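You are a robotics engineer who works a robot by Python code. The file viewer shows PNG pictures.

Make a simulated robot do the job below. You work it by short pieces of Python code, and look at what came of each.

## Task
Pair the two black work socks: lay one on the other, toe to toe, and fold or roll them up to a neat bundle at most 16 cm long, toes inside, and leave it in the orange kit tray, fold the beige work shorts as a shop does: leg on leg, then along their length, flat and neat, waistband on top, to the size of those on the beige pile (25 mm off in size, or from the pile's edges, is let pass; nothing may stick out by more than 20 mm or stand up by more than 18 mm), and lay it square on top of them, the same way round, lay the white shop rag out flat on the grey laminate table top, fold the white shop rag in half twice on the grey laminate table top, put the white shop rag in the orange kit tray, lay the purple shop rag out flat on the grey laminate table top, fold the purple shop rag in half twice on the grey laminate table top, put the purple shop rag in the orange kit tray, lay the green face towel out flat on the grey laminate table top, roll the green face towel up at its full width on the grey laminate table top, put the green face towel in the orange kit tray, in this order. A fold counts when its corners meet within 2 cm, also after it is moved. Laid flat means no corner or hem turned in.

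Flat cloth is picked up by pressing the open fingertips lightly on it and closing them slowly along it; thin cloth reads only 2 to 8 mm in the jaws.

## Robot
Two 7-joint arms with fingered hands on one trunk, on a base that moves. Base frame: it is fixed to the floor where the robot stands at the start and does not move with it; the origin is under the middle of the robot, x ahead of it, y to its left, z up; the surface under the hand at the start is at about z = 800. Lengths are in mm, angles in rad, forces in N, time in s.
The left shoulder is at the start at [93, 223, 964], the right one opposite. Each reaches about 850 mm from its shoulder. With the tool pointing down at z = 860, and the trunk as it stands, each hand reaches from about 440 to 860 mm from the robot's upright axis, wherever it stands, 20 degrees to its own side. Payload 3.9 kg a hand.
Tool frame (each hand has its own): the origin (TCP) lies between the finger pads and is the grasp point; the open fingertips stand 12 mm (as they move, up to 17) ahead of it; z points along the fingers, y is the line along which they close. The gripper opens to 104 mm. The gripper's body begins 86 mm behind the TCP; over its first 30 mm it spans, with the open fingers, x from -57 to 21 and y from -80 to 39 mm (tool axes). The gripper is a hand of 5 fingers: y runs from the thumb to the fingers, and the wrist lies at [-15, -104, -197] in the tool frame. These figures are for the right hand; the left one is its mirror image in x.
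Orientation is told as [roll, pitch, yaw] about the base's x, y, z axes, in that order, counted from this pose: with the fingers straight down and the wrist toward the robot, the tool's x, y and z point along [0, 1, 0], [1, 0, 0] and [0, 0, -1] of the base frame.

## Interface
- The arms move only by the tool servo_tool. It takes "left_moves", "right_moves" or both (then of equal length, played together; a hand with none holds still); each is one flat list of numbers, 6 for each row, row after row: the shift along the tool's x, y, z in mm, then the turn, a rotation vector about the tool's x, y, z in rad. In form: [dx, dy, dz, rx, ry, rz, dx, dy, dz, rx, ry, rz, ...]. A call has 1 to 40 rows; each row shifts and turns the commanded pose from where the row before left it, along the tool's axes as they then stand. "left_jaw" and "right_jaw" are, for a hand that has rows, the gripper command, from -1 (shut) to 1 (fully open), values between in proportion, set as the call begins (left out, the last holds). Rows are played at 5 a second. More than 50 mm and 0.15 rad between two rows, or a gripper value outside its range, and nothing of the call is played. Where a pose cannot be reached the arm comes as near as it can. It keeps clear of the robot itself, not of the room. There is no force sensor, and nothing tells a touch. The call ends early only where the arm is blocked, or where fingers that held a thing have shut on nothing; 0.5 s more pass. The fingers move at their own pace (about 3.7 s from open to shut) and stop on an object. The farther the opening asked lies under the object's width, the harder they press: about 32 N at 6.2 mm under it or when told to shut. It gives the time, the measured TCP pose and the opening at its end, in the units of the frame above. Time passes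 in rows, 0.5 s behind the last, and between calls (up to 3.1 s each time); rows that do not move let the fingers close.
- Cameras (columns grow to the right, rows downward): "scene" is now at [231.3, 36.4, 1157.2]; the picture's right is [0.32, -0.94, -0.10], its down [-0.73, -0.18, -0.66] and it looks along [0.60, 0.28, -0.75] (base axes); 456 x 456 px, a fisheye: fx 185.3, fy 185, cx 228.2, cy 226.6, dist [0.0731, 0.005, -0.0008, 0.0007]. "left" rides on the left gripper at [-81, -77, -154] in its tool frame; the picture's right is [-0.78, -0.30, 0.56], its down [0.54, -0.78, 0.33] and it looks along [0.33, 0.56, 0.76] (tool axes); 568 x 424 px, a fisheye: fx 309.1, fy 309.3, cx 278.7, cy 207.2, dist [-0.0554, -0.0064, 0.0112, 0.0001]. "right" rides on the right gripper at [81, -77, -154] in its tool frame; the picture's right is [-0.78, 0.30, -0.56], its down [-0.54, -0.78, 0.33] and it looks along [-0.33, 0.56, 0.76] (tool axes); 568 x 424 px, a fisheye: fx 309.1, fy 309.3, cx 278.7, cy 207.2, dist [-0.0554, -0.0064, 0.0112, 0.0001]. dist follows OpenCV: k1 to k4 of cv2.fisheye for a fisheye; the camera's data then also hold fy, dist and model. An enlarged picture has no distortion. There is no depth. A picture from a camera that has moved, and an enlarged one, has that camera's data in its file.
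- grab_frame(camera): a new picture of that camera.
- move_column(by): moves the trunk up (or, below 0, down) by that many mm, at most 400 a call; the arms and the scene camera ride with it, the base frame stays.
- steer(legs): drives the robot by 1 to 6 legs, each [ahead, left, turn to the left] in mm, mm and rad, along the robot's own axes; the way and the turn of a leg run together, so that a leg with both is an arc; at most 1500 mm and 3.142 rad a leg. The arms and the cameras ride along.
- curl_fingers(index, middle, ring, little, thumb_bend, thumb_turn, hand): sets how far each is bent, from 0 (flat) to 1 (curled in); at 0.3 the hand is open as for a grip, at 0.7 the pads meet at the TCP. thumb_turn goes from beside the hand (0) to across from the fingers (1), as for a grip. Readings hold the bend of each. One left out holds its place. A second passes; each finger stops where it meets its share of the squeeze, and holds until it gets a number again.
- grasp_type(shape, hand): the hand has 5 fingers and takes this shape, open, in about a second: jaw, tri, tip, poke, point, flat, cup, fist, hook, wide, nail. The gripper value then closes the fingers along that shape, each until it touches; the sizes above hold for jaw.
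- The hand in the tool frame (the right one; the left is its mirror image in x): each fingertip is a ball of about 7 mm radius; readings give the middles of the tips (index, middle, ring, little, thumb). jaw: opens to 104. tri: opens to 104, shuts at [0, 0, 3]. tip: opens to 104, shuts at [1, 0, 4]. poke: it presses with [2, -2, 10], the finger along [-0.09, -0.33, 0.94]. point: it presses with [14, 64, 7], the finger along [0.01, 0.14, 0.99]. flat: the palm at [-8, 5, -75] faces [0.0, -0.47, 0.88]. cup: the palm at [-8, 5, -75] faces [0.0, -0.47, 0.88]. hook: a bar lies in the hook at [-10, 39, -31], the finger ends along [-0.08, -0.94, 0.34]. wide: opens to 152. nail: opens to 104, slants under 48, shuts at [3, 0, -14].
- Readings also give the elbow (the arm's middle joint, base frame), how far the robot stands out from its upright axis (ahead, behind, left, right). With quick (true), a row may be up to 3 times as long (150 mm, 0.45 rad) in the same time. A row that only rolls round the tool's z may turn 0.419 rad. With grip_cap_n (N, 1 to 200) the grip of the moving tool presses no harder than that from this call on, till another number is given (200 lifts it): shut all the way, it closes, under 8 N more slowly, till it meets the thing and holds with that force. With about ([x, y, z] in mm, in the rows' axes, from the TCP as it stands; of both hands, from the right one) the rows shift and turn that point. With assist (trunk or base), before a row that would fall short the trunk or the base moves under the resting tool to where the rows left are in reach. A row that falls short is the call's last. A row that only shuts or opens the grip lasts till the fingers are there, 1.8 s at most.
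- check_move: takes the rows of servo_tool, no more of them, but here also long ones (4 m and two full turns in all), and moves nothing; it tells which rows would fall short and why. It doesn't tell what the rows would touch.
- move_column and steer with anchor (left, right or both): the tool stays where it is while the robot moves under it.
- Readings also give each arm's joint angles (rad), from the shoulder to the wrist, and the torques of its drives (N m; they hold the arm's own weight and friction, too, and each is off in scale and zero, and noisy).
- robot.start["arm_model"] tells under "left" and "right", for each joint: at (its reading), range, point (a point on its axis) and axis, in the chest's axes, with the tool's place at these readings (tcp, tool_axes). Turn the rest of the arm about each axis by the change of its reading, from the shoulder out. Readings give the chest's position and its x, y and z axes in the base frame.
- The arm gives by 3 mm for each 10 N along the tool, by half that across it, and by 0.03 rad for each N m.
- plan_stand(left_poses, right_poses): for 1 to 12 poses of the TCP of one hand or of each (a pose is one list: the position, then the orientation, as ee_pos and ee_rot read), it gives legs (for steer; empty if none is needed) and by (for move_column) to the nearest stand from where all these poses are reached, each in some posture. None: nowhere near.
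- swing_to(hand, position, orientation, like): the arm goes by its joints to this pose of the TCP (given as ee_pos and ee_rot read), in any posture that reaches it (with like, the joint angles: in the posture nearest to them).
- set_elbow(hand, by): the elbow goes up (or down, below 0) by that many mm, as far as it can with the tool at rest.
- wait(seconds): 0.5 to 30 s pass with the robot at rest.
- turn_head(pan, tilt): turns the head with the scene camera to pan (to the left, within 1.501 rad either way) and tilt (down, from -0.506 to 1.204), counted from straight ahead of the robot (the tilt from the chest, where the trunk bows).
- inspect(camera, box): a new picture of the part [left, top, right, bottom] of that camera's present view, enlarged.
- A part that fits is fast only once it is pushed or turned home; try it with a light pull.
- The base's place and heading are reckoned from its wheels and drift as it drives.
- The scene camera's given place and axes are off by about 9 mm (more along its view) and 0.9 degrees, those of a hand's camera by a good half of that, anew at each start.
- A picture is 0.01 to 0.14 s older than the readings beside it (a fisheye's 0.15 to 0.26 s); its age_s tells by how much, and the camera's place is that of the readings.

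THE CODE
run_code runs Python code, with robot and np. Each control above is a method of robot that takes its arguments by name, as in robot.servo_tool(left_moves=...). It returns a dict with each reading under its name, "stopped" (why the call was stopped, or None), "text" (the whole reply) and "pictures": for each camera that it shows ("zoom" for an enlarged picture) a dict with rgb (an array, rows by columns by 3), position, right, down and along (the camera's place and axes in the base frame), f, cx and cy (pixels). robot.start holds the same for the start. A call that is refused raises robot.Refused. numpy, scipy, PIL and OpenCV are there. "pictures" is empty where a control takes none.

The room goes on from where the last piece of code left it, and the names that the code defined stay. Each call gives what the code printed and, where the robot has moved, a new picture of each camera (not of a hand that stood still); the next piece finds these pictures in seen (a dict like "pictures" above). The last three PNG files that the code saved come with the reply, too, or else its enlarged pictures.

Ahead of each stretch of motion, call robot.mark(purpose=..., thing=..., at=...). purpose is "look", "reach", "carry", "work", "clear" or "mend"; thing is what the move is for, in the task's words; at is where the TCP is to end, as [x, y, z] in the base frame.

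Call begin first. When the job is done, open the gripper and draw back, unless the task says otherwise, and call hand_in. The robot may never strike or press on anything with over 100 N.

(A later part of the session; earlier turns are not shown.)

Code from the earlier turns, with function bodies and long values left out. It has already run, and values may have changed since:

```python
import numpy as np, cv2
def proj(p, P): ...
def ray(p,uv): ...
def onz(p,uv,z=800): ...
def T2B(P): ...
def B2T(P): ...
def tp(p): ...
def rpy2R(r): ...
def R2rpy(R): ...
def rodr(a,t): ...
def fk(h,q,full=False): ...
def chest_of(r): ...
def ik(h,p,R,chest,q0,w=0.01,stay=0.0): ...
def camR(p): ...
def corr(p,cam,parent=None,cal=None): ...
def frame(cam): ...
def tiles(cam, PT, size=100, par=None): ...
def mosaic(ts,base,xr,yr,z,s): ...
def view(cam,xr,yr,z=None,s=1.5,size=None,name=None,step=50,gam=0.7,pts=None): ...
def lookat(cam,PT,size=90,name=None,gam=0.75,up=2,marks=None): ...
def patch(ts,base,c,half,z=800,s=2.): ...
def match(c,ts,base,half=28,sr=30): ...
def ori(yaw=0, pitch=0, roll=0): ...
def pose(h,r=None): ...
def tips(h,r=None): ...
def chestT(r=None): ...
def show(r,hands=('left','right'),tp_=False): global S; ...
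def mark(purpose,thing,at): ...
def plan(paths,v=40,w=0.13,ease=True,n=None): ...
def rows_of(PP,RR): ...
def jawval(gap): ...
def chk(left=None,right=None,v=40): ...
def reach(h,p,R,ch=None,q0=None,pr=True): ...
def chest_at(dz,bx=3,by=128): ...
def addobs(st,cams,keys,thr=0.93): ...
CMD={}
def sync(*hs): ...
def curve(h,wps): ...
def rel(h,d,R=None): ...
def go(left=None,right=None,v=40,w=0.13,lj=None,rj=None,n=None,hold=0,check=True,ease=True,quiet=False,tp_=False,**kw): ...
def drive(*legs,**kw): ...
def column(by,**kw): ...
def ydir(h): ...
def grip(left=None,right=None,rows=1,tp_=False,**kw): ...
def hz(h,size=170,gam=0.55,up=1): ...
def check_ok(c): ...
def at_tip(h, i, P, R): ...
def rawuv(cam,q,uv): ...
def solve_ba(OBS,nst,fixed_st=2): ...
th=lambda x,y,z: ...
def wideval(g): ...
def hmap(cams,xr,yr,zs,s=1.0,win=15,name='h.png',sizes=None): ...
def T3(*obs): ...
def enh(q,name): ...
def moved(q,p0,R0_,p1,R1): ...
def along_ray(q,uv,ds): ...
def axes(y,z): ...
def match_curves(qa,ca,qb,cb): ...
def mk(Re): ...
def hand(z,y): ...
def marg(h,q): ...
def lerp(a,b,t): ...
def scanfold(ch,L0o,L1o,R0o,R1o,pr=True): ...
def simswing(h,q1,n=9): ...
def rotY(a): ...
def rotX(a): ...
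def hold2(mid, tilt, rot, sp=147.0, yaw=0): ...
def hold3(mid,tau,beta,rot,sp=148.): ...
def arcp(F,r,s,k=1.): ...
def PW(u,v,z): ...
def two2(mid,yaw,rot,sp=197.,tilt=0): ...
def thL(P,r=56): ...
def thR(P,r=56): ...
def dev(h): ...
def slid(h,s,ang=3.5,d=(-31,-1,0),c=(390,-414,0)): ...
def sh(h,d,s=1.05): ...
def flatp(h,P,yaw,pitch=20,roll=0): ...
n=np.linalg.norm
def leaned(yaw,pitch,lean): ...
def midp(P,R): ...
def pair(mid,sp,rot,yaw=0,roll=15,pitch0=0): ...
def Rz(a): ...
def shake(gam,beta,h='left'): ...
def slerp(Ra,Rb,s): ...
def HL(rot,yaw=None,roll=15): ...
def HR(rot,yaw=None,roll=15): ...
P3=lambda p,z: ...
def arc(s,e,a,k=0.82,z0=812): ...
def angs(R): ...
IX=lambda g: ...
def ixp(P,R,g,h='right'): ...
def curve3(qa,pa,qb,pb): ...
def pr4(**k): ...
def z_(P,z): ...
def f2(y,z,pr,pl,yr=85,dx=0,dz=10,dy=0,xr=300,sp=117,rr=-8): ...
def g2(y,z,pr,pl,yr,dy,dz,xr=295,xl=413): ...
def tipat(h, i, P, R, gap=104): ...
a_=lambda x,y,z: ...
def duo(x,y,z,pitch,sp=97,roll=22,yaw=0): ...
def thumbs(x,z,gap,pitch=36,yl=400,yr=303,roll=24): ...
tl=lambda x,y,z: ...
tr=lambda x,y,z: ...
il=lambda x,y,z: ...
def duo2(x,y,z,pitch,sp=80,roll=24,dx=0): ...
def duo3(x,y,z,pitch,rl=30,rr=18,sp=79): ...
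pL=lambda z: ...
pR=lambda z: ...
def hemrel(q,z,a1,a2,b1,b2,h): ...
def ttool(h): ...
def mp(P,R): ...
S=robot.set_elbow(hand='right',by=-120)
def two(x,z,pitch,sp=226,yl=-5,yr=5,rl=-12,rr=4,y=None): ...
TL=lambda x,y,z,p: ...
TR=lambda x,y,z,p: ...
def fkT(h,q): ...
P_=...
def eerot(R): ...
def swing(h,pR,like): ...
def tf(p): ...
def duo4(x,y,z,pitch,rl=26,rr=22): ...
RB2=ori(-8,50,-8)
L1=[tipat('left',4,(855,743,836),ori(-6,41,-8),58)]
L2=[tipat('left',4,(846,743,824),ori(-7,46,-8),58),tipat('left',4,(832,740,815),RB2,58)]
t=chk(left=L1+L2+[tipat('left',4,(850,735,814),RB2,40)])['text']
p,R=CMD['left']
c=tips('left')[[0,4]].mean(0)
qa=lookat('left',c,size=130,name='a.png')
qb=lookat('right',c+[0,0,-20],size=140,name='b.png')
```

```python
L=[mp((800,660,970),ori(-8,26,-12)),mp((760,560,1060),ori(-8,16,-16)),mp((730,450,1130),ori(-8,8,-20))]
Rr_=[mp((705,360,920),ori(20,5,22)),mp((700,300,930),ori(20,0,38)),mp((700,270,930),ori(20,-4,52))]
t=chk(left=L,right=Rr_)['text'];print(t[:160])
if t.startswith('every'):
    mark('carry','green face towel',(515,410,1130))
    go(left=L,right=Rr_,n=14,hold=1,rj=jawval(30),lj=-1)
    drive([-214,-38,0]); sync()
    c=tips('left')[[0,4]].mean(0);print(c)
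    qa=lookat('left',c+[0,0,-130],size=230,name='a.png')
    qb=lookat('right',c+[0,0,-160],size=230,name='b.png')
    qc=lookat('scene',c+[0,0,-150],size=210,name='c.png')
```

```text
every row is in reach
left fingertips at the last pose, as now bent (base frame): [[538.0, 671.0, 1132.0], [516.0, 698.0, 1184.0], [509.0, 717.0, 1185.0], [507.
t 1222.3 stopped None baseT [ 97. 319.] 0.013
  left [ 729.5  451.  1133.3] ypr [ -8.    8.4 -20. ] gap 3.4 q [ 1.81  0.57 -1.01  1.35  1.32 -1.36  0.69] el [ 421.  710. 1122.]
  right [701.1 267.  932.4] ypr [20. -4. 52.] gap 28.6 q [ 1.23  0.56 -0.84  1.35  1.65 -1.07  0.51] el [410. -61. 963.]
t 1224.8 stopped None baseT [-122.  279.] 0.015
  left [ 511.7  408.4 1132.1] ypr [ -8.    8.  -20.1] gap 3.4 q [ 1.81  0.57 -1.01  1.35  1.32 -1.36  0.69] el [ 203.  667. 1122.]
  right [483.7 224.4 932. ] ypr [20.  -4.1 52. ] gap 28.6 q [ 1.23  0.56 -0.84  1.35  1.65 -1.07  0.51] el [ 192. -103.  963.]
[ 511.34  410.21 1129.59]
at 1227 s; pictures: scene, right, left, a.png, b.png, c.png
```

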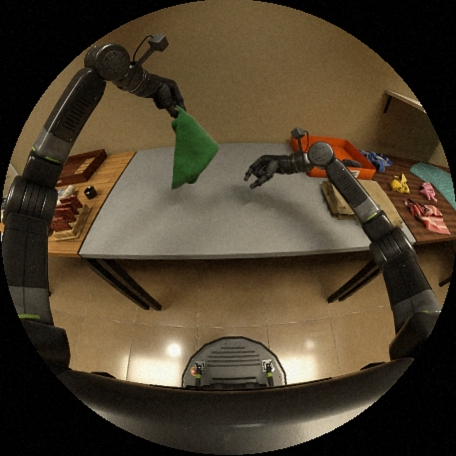

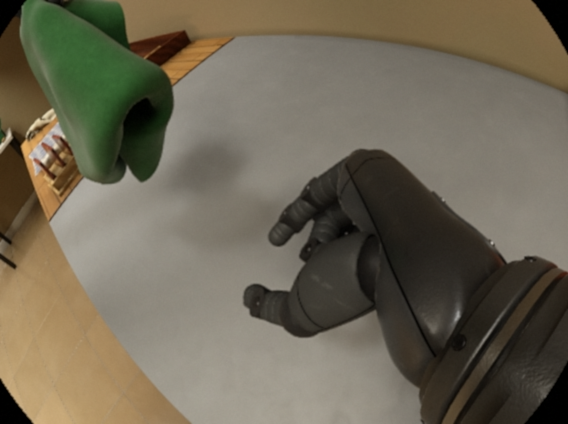

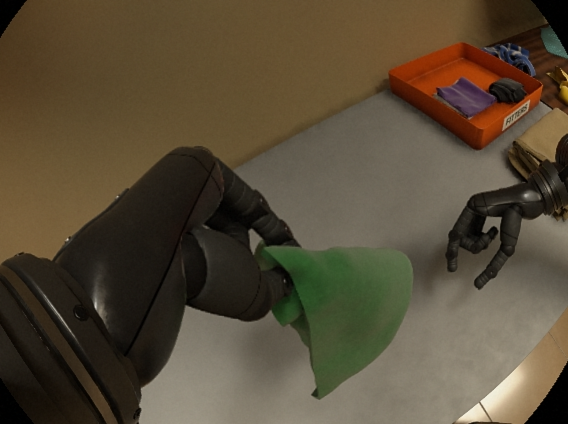

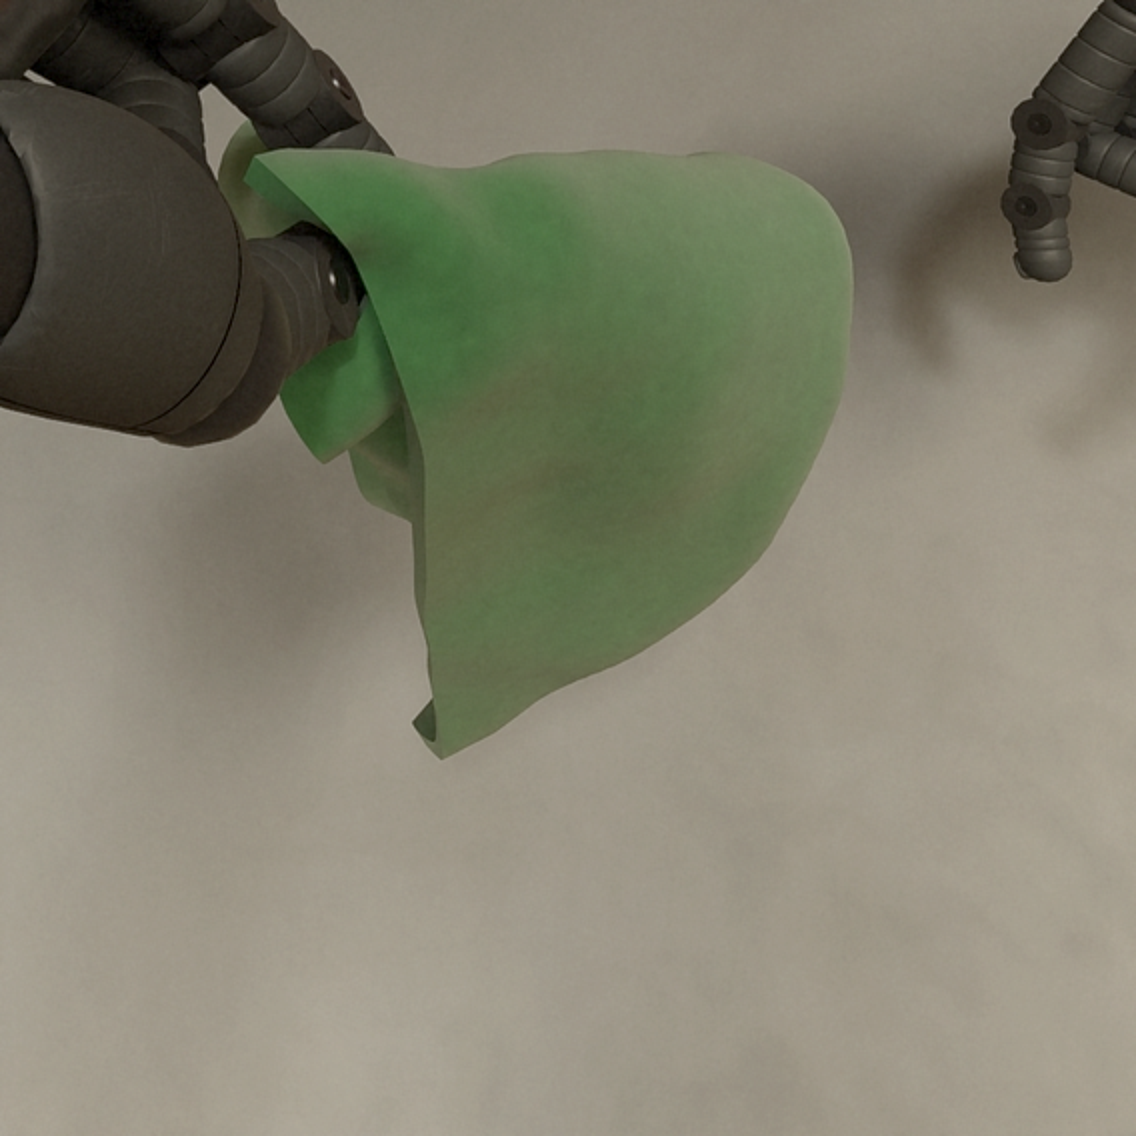

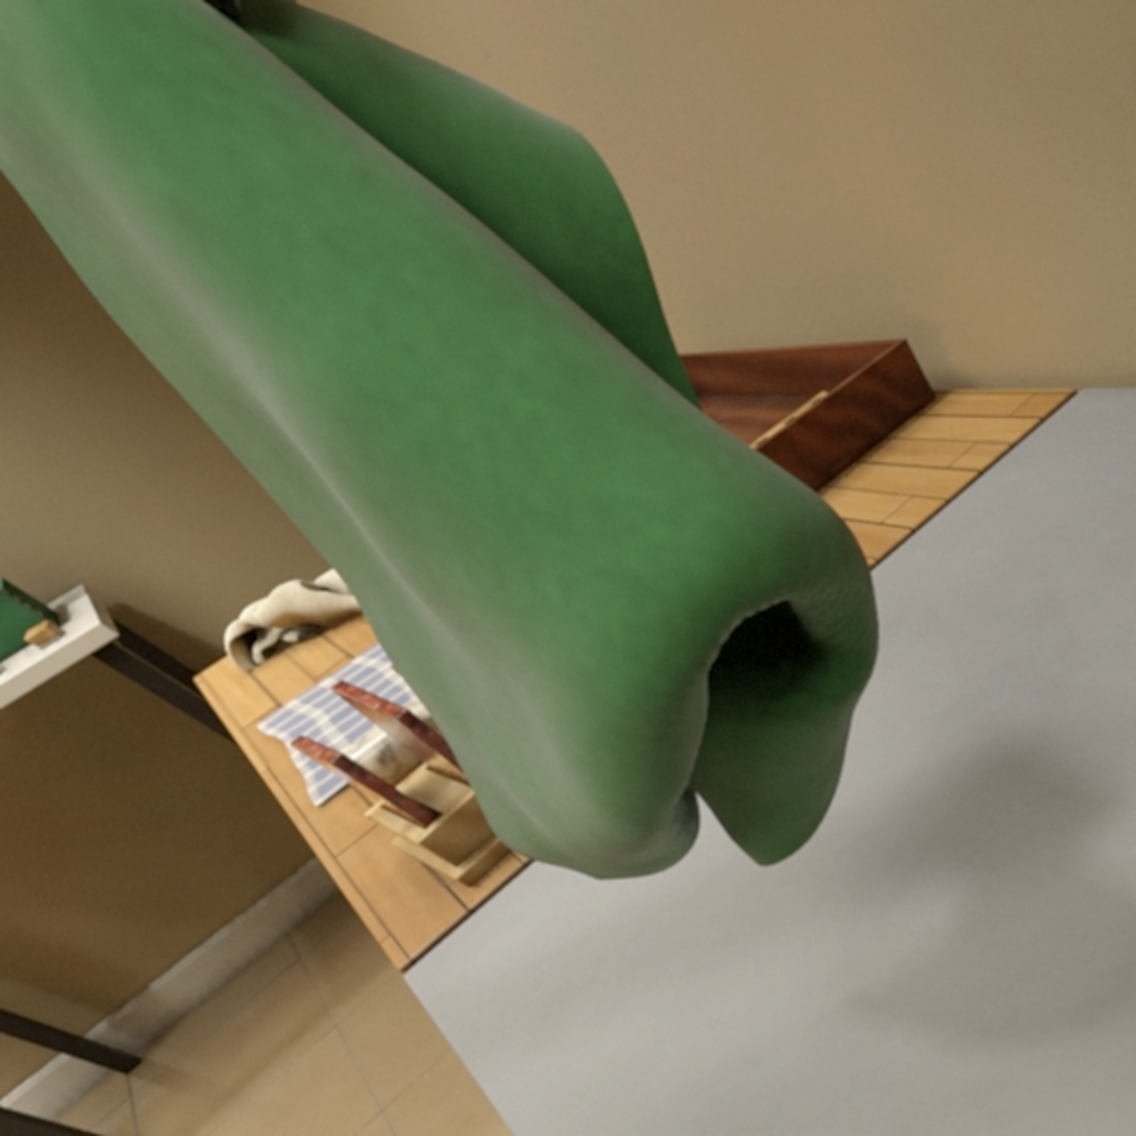

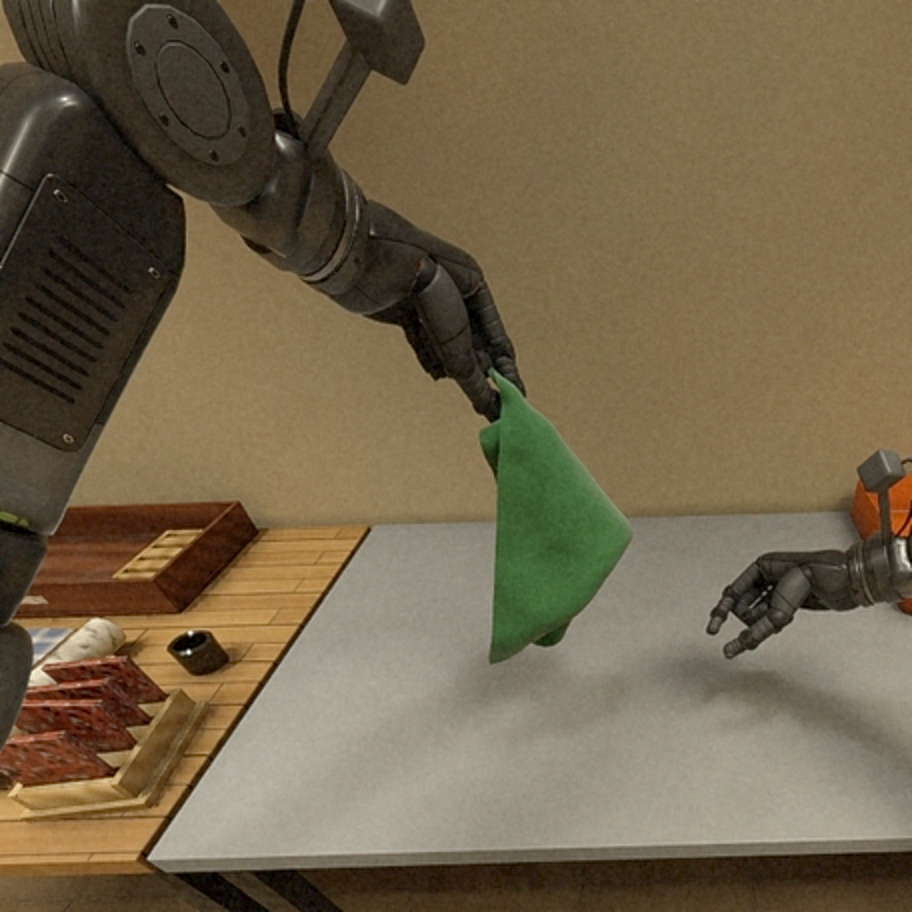

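```python
qb=lookat('right',(520,400,925),size=120,name='b.png')
qc=lookat('scene',(510,400,930),size=75,name='c.png')
qa=lookat('scene',(510,415,1090),size=60,name='a.png')
```

```text
at 1228 s; pictures: b.png, c.png, a.png
```

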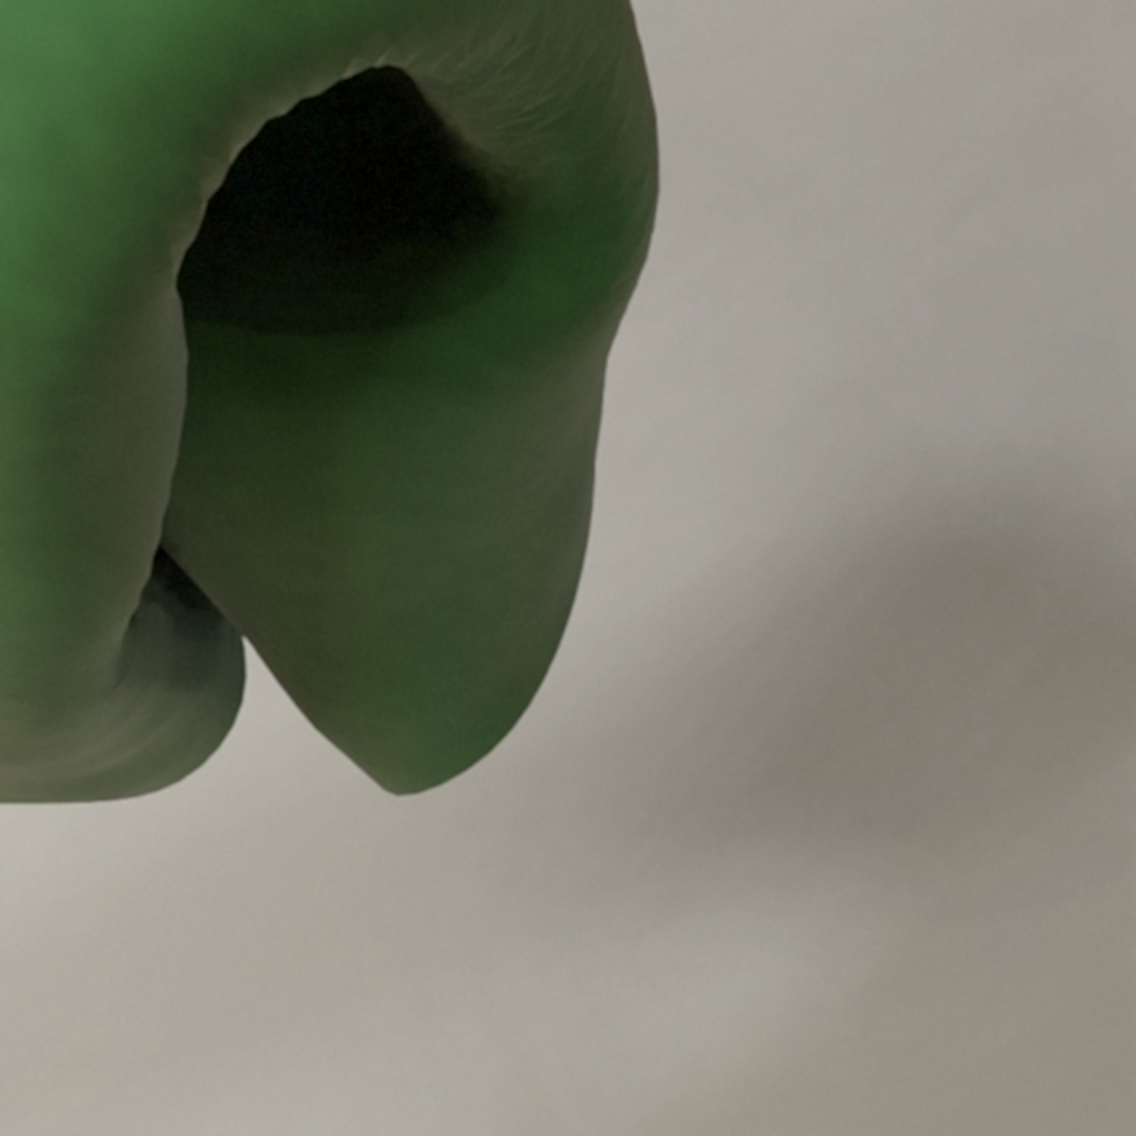

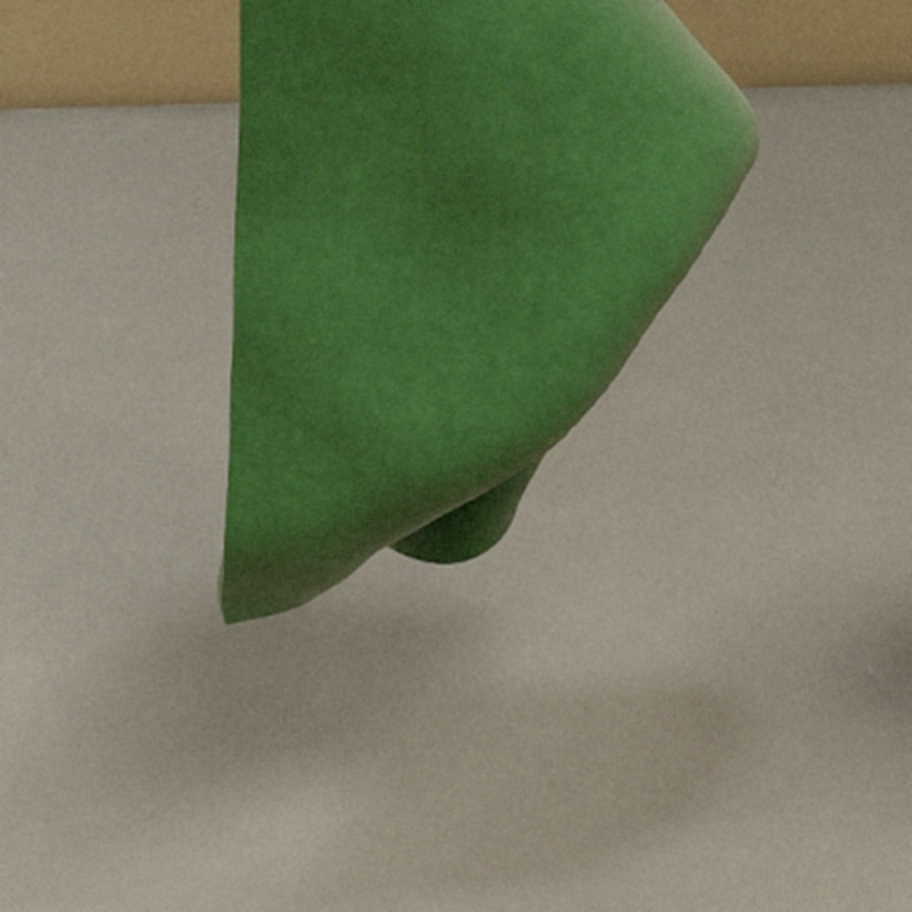

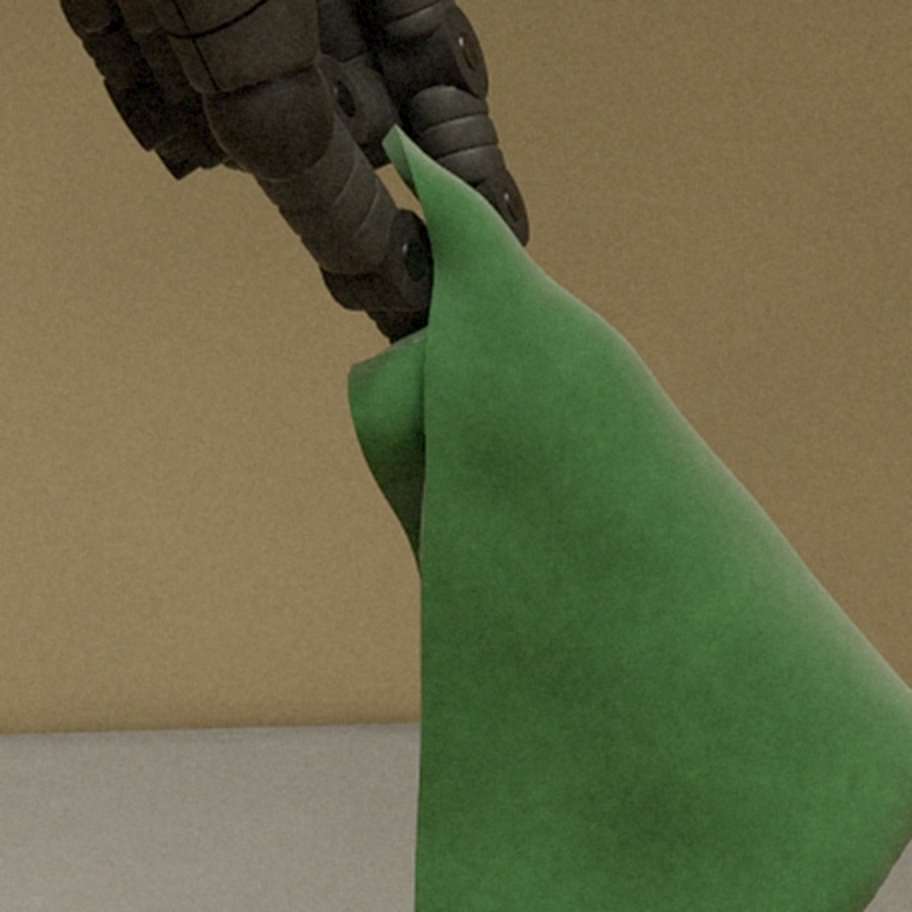

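```python
import inspect as _i
print(pose('left'), pose('right'))
from PIL import Image
for c in ('scene','left','right'):
    r=robot.grab_frame(camera=c)
    Image.fromarray(r['pictures'][c]['rgb']).resize((1136,848) if c!='scene' else (912,912)).save(f'cur_{c}.png')
```

```text
(array([ 511.74,  408.4 , 1132.1 ]), array([[ 0.18,  0.98,  0.08],
       [ 0.92, -0.14, -0.36],
       [-0.34,  0.14, -0.93]])) (array([483.72, 224.39, 932.  ]), array([[-0.16,  0.94, -0.31],
       [ 0.6 ,  0.34,  0.73],
       [ 0.79, -0.07, -0.61]]))
at 1228 s; pictures: cur_scene.png, cur_left.png, cur_right.png
```

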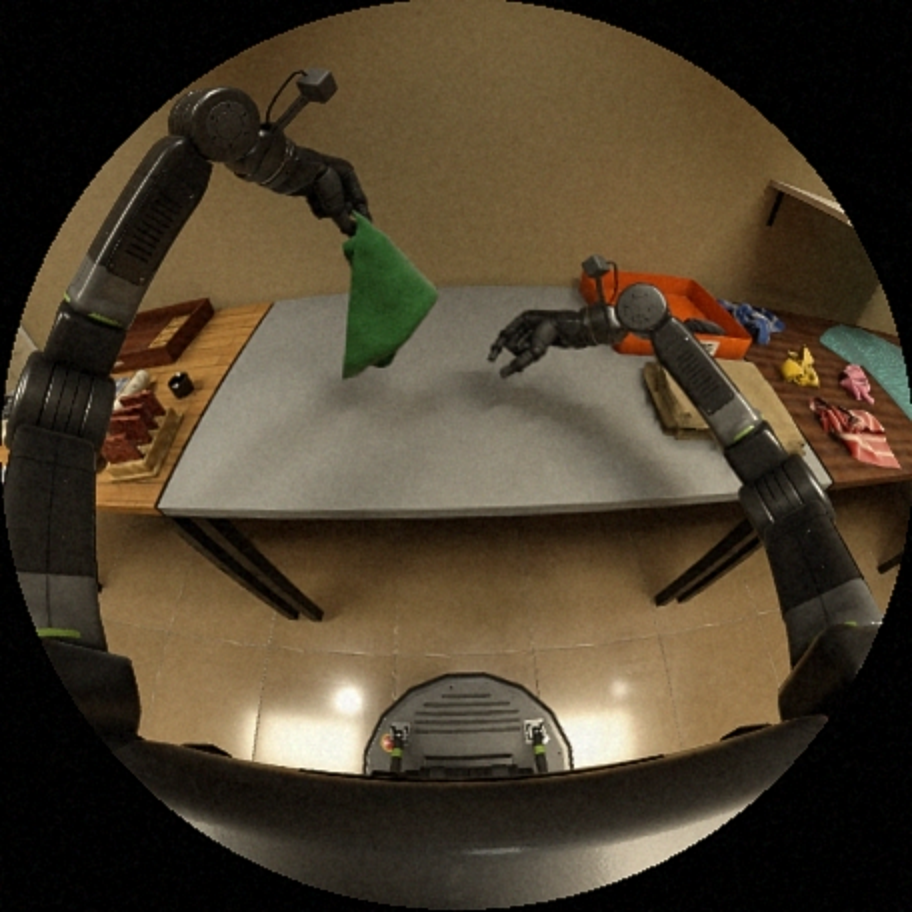

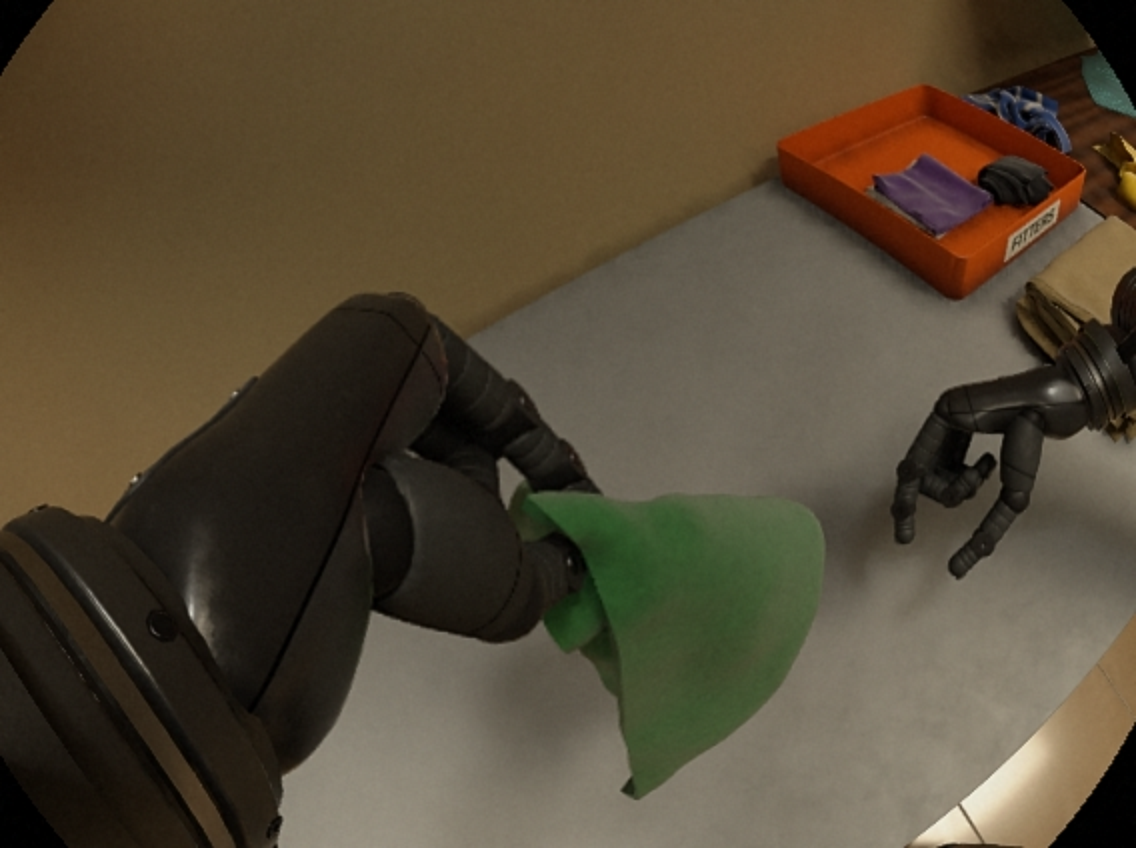

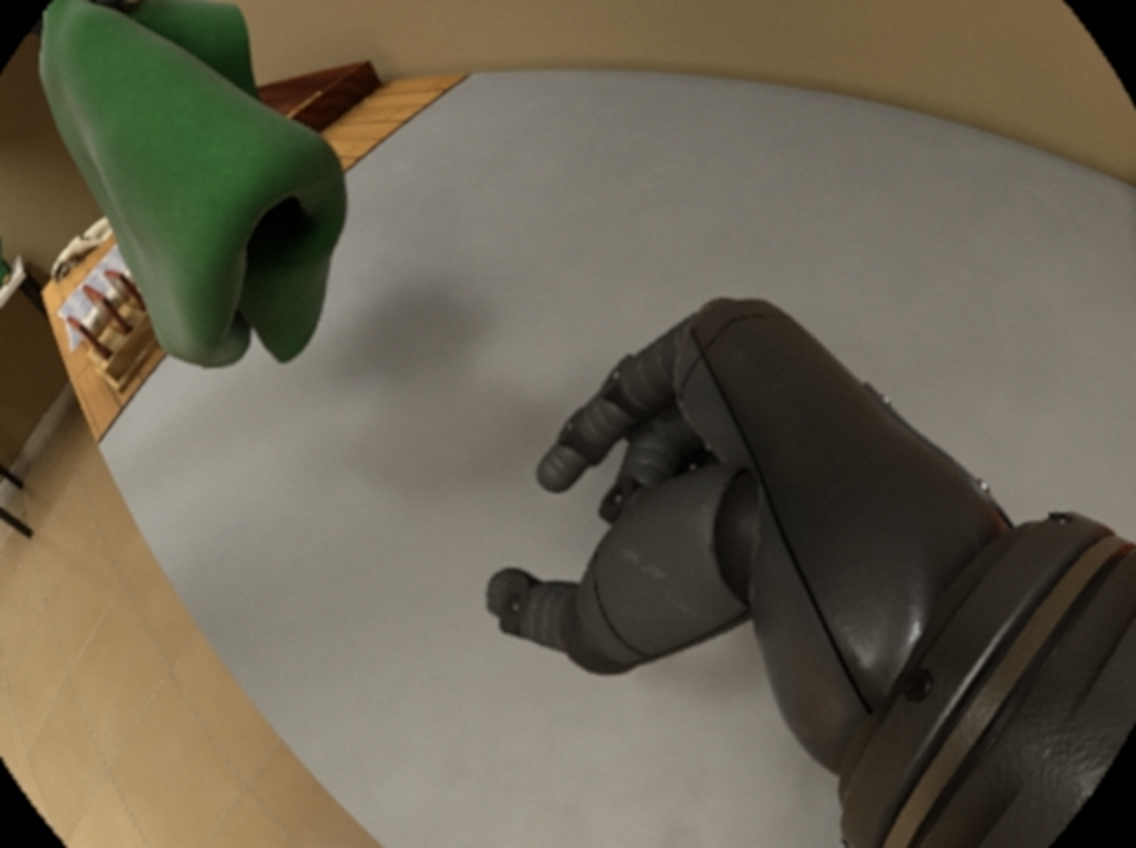

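```python
qs=lookat('scene',(510,380,1020),size=110,name='a.png',gam=0.6)
qr=lookat('right',(510,370,1000),size=230,name='b.png',gam=0.6)
ql=lookat('left',(510,380,1040),size=200,name='c.png',gam=0.6)
print(qs.keys() if hasattr(qs,'keys') else type(qs))
```

```text
dict_keys(['position', 'right', 'down', 'along', 'f', 'cx', 'cy', 'age_s', 'rgb'])
at 1228 s; pictures: a.png, b.png, c.png
```

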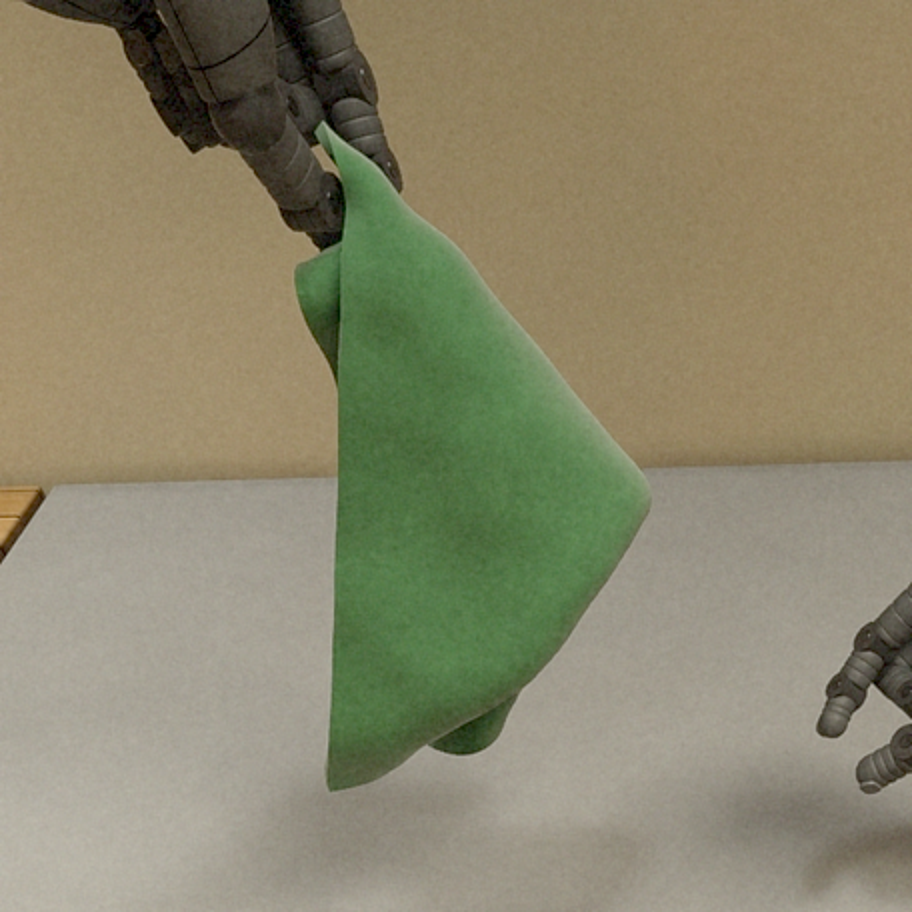

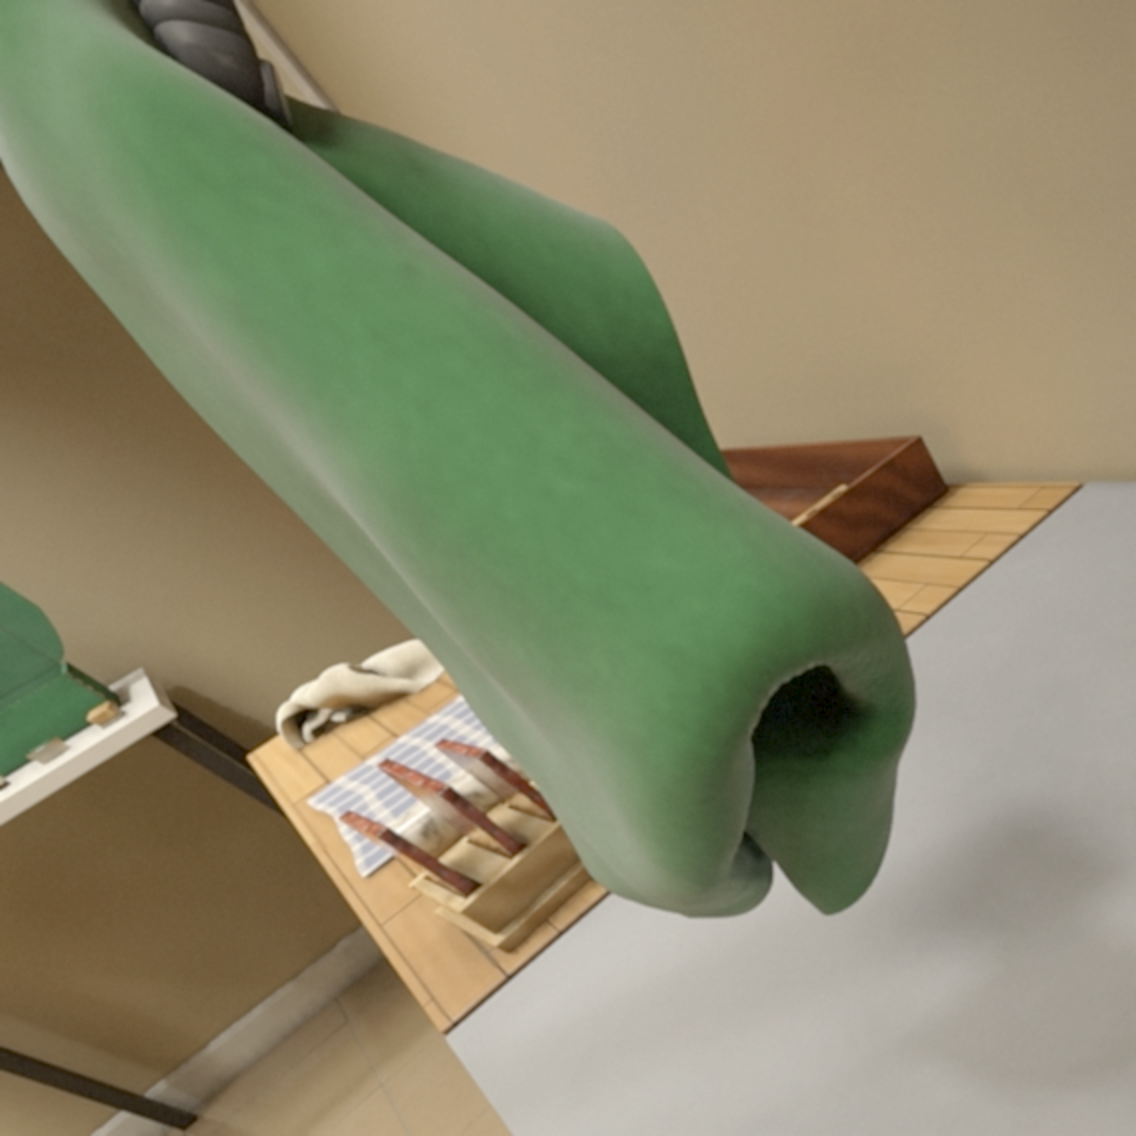

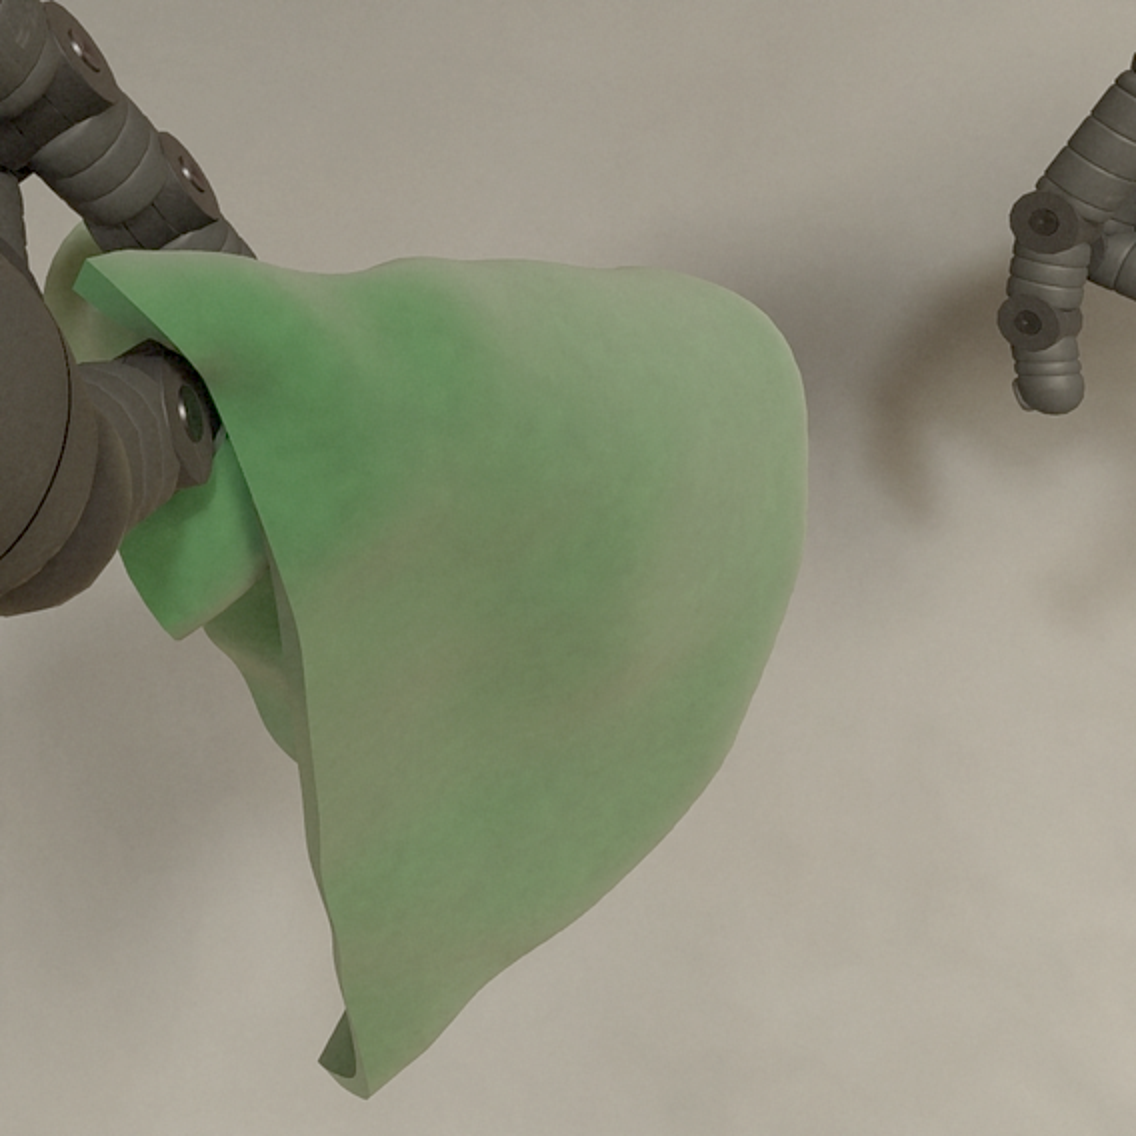

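```python
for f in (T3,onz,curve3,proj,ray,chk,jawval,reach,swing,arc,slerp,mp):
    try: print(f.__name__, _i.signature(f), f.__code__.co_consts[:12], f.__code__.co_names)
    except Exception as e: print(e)
print(qs['rgb'].shape, qs['f'], qs['cx'])
print('lobe',T3((qs,(465,752)),(qr,(830,912))))
print('loop',T3((qs,(330,790)),(ql,(366,1098))))
print('A',T3((qr,(765,870)),(ql,(320,1060))))
print('kink',T3((qs,(650,500)),(ql,(805,430))))
print('B',T3((qs,(323,122)),(ql,(88,262))))
```

```text
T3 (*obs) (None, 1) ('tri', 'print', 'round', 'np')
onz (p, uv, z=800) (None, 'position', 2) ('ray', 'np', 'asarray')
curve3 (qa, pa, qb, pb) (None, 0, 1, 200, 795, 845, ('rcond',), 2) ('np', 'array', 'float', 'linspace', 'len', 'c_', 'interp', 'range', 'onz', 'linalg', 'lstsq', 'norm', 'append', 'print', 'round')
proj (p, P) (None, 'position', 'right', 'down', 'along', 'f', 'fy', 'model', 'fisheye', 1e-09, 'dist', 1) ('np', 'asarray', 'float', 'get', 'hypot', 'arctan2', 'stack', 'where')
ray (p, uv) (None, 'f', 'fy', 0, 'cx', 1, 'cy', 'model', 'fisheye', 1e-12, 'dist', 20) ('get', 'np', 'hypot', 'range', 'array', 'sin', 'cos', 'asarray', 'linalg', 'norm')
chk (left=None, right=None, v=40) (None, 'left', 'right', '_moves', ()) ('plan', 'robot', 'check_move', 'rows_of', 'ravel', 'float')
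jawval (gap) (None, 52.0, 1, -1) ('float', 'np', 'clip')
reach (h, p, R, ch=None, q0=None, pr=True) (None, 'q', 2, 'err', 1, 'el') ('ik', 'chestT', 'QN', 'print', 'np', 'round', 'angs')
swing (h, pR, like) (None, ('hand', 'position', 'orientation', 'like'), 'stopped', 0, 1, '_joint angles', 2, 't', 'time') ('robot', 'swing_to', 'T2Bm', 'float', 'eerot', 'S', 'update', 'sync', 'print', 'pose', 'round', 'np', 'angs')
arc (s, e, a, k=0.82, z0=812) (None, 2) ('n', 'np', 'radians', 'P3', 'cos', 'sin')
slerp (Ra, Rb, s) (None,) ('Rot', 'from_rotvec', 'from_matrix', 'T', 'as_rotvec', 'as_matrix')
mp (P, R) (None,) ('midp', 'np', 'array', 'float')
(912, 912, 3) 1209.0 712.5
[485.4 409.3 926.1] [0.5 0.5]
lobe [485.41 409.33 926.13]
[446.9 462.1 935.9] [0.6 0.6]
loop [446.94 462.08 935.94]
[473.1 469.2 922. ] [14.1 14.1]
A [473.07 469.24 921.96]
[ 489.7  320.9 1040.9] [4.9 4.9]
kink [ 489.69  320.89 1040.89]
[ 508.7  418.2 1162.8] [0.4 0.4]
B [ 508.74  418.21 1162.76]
at 1228 s; pictures: none, as the robot has not moved
```

```python
import cv2
def gmask(im):
    f=im.astype(float); return (f[...,1]>1.12*f[...,0])&(f[...,1]>1.15*f[...,2])
pics={c:robot.grab_frame(camera=c)['pictures'][c] for c in ('scene','left','right')}
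print(pics['scene']['position'], qs['position'])
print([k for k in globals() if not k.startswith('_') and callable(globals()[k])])
```

```text
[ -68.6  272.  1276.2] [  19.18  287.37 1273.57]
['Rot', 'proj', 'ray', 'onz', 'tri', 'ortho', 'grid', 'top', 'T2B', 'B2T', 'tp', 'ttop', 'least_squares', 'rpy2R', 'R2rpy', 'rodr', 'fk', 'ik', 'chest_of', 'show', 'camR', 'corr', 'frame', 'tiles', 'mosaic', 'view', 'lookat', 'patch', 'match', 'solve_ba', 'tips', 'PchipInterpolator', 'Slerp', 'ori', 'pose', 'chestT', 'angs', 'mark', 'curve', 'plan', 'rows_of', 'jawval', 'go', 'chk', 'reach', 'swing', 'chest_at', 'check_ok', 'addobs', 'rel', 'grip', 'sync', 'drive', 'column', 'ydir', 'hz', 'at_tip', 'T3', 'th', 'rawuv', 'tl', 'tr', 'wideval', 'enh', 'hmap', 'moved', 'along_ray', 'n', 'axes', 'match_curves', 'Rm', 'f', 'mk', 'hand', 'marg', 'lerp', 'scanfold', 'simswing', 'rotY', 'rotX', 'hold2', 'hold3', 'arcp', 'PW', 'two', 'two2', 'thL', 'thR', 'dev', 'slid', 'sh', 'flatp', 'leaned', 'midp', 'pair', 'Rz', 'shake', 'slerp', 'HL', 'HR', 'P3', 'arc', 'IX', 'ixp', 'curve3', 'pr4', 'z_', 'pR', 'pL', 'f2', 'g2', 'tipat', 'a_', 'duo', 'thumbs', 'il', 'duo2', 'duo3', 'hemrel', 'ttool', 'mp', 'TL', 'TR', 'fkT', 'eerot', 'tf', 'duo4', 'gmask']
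at 1228 s; pictures: none, as the robot has not moved
```

```python
import matplotlib; matplotlib.use('Agg'); import matplotlib.pyplot as plt
xs_,ys_,zs_=np.arange(400,620,3.),np.arange(290,520,3.),np.arange(880,1180,3.)
G_=np.stack(np.meshgrid(xs_,ys_,zs_,indexing='ij'),-1); P_=G_.reshape(-1,3)
ok_=np.ones(len(P_),bool)
for q in (qs,qr,ql):
    im=q['rgb'].astype(float); m=(im[...,1]>1.04*im[...,0])&(im[...,1]>1.08*im[...,2])
    m=cv2.morphologyEx(m.astype(np.uint8),cv2.MORPH_CLOSE,np.ones((9,9)))
    m=cv2.dilate(m,np.ones((9,9)))
    if q is ql: m[:640,:260]|=1
    uv=proj(q,P_); u=np.round(uv[:,0]).astype(int); v=np.round(uv[:,1]).astype(int)
    ins=(u>=0)&(v>=0)&(u<m.shape[1])&(v<m.shape[0])
    val=np.ones(len(P_),bool); val[ins]=m[v[ins],u[ins]]>0
    ok_&=val
V_=ok_.reshape(G_.shape[:3])
fig,ax=plt.subplots(3,4,figsize=(14,10))
for a,z in zip(ax.ravel(),(915,925,935,945,955,970,985,1000,1020,1050,1080,1110)):
    k=int((z-880)/3); a.imshow(V_[:,:,k],extent=(290,520,400,620),origin='lower'); a.invert_xaxis(); a.set_title(str(z)); a.grid()
plt.tight_layout(); plt.savefig('a.png'); plt.close()
print(qs['position'],qr['position'],ql['position'])
```

```text
Traceback (most recent call last):
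  File "code468", line 1, in <module>
    import matplotlib; matplotlib.use('Agg'); import matplotlib.pyplot as plt
    ^^^^^^^^^^^^^^^^^
ModuleNotFoundError: No module named 'matplotlib'
at 1228 s; pictures: none, as the robot has not moved
```

```python
def hull(qq,xr,yr,zr,zsl,name='a.png',free={}):
    xs_,ys_=np.arange(*xr,1.5),np.arange(*yr,1.5)
    ms=[]
    for i,q in enumerate(qq):
        im=q['rgb'].astype(float); m=(im[...,1]>1.04*im[...,0])&(im[...,1]>1.08*im[...,2])
        m=cv2.morphologyEx(m.astype(np.uint8),cv2.MORPH_CLOSE,np.ones((9,9))); m=cv2.dilate(m,np.ones((9,9)))
        if i in free: a,b,c,d=free[i]; m[b:d,a:c]=1
        ms.append(m)
    til=[]
    for z in zsl:
        X,Y=np.meshgrid(xs_[::-1],ys_[::-1],indexing='ij'); P_=np.c_[X.ravel(),Y.ravel(),np.full(X.size,z)]
        cnt=np.zeros((len(P_),3))
        for i,(q,m) in enumerate(zip(qq,ms)):
            uv=proj(q,P_); u=np.round(uv[:,0]).astype(int); v=np.round(uv[:,1]).astype(int)
            ins=(u>=0)&(v>=0)&(u<m.shape[1])&(v<m.shape[0]); val=np.ones(len(P_)); val[ins]=m[v[ins],u[ins]]
            cnt[:,i]=val
        allm=cnt[:,:len(qq)].min(1,keepdims=True)
        im=np.ascontiguousarray((cnt*70+allm*185).reshape(*X.shape,3).astype(np.uint8)); im=cv2.resize(im,None,fx=2,fy=2,interpolation=0)
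        for x in range(int(np.ceil(xr[0]/50)*50),xr[1],50):
            v=int((xs_[-1]-x)/1.5*2); cv2.line(im,(0,v),(im.shape[1],v),(255,200,0),1); cv2.putText(im,str(x),(0,v-2),0,0.4,(255,255,0))
        for y in range(int(np.ceil(yr[0]/50)*50),yr[1],50):
            u=int((ys_[-1]-y)/1.5*2); cv2.line(im,(u,0),(u,im.shape[0]),(255,200,0),1); cv2.putText(im,str(y),(u+2,im.shape[0]-4),0,0.4,(255,255,0))
        cv2.putText(im,f'z{z}',(100,18),0,0.6,(0,255,255),2); til.append(im)
    rows=[np.hstack(til[i:i+4]) for i in range(0,len(til),4)]
    Image.fromarray(np.vstack(rows)).save(name)
hull((qs,qr,ql),(400,620),(290,520),None,(915,925,935,945,955,970,985,1000,1020,1050,1080,1110),free={2:(0,0,260,640)})
print(qs['position'],qr['position'],ql['position'])
```

```text
[  19.18  287.37 1273.57] [ 447.07  130.24 1095.94] [ 411.63  406.34 1296.22]
at 1228 s; pictures: a.png
```

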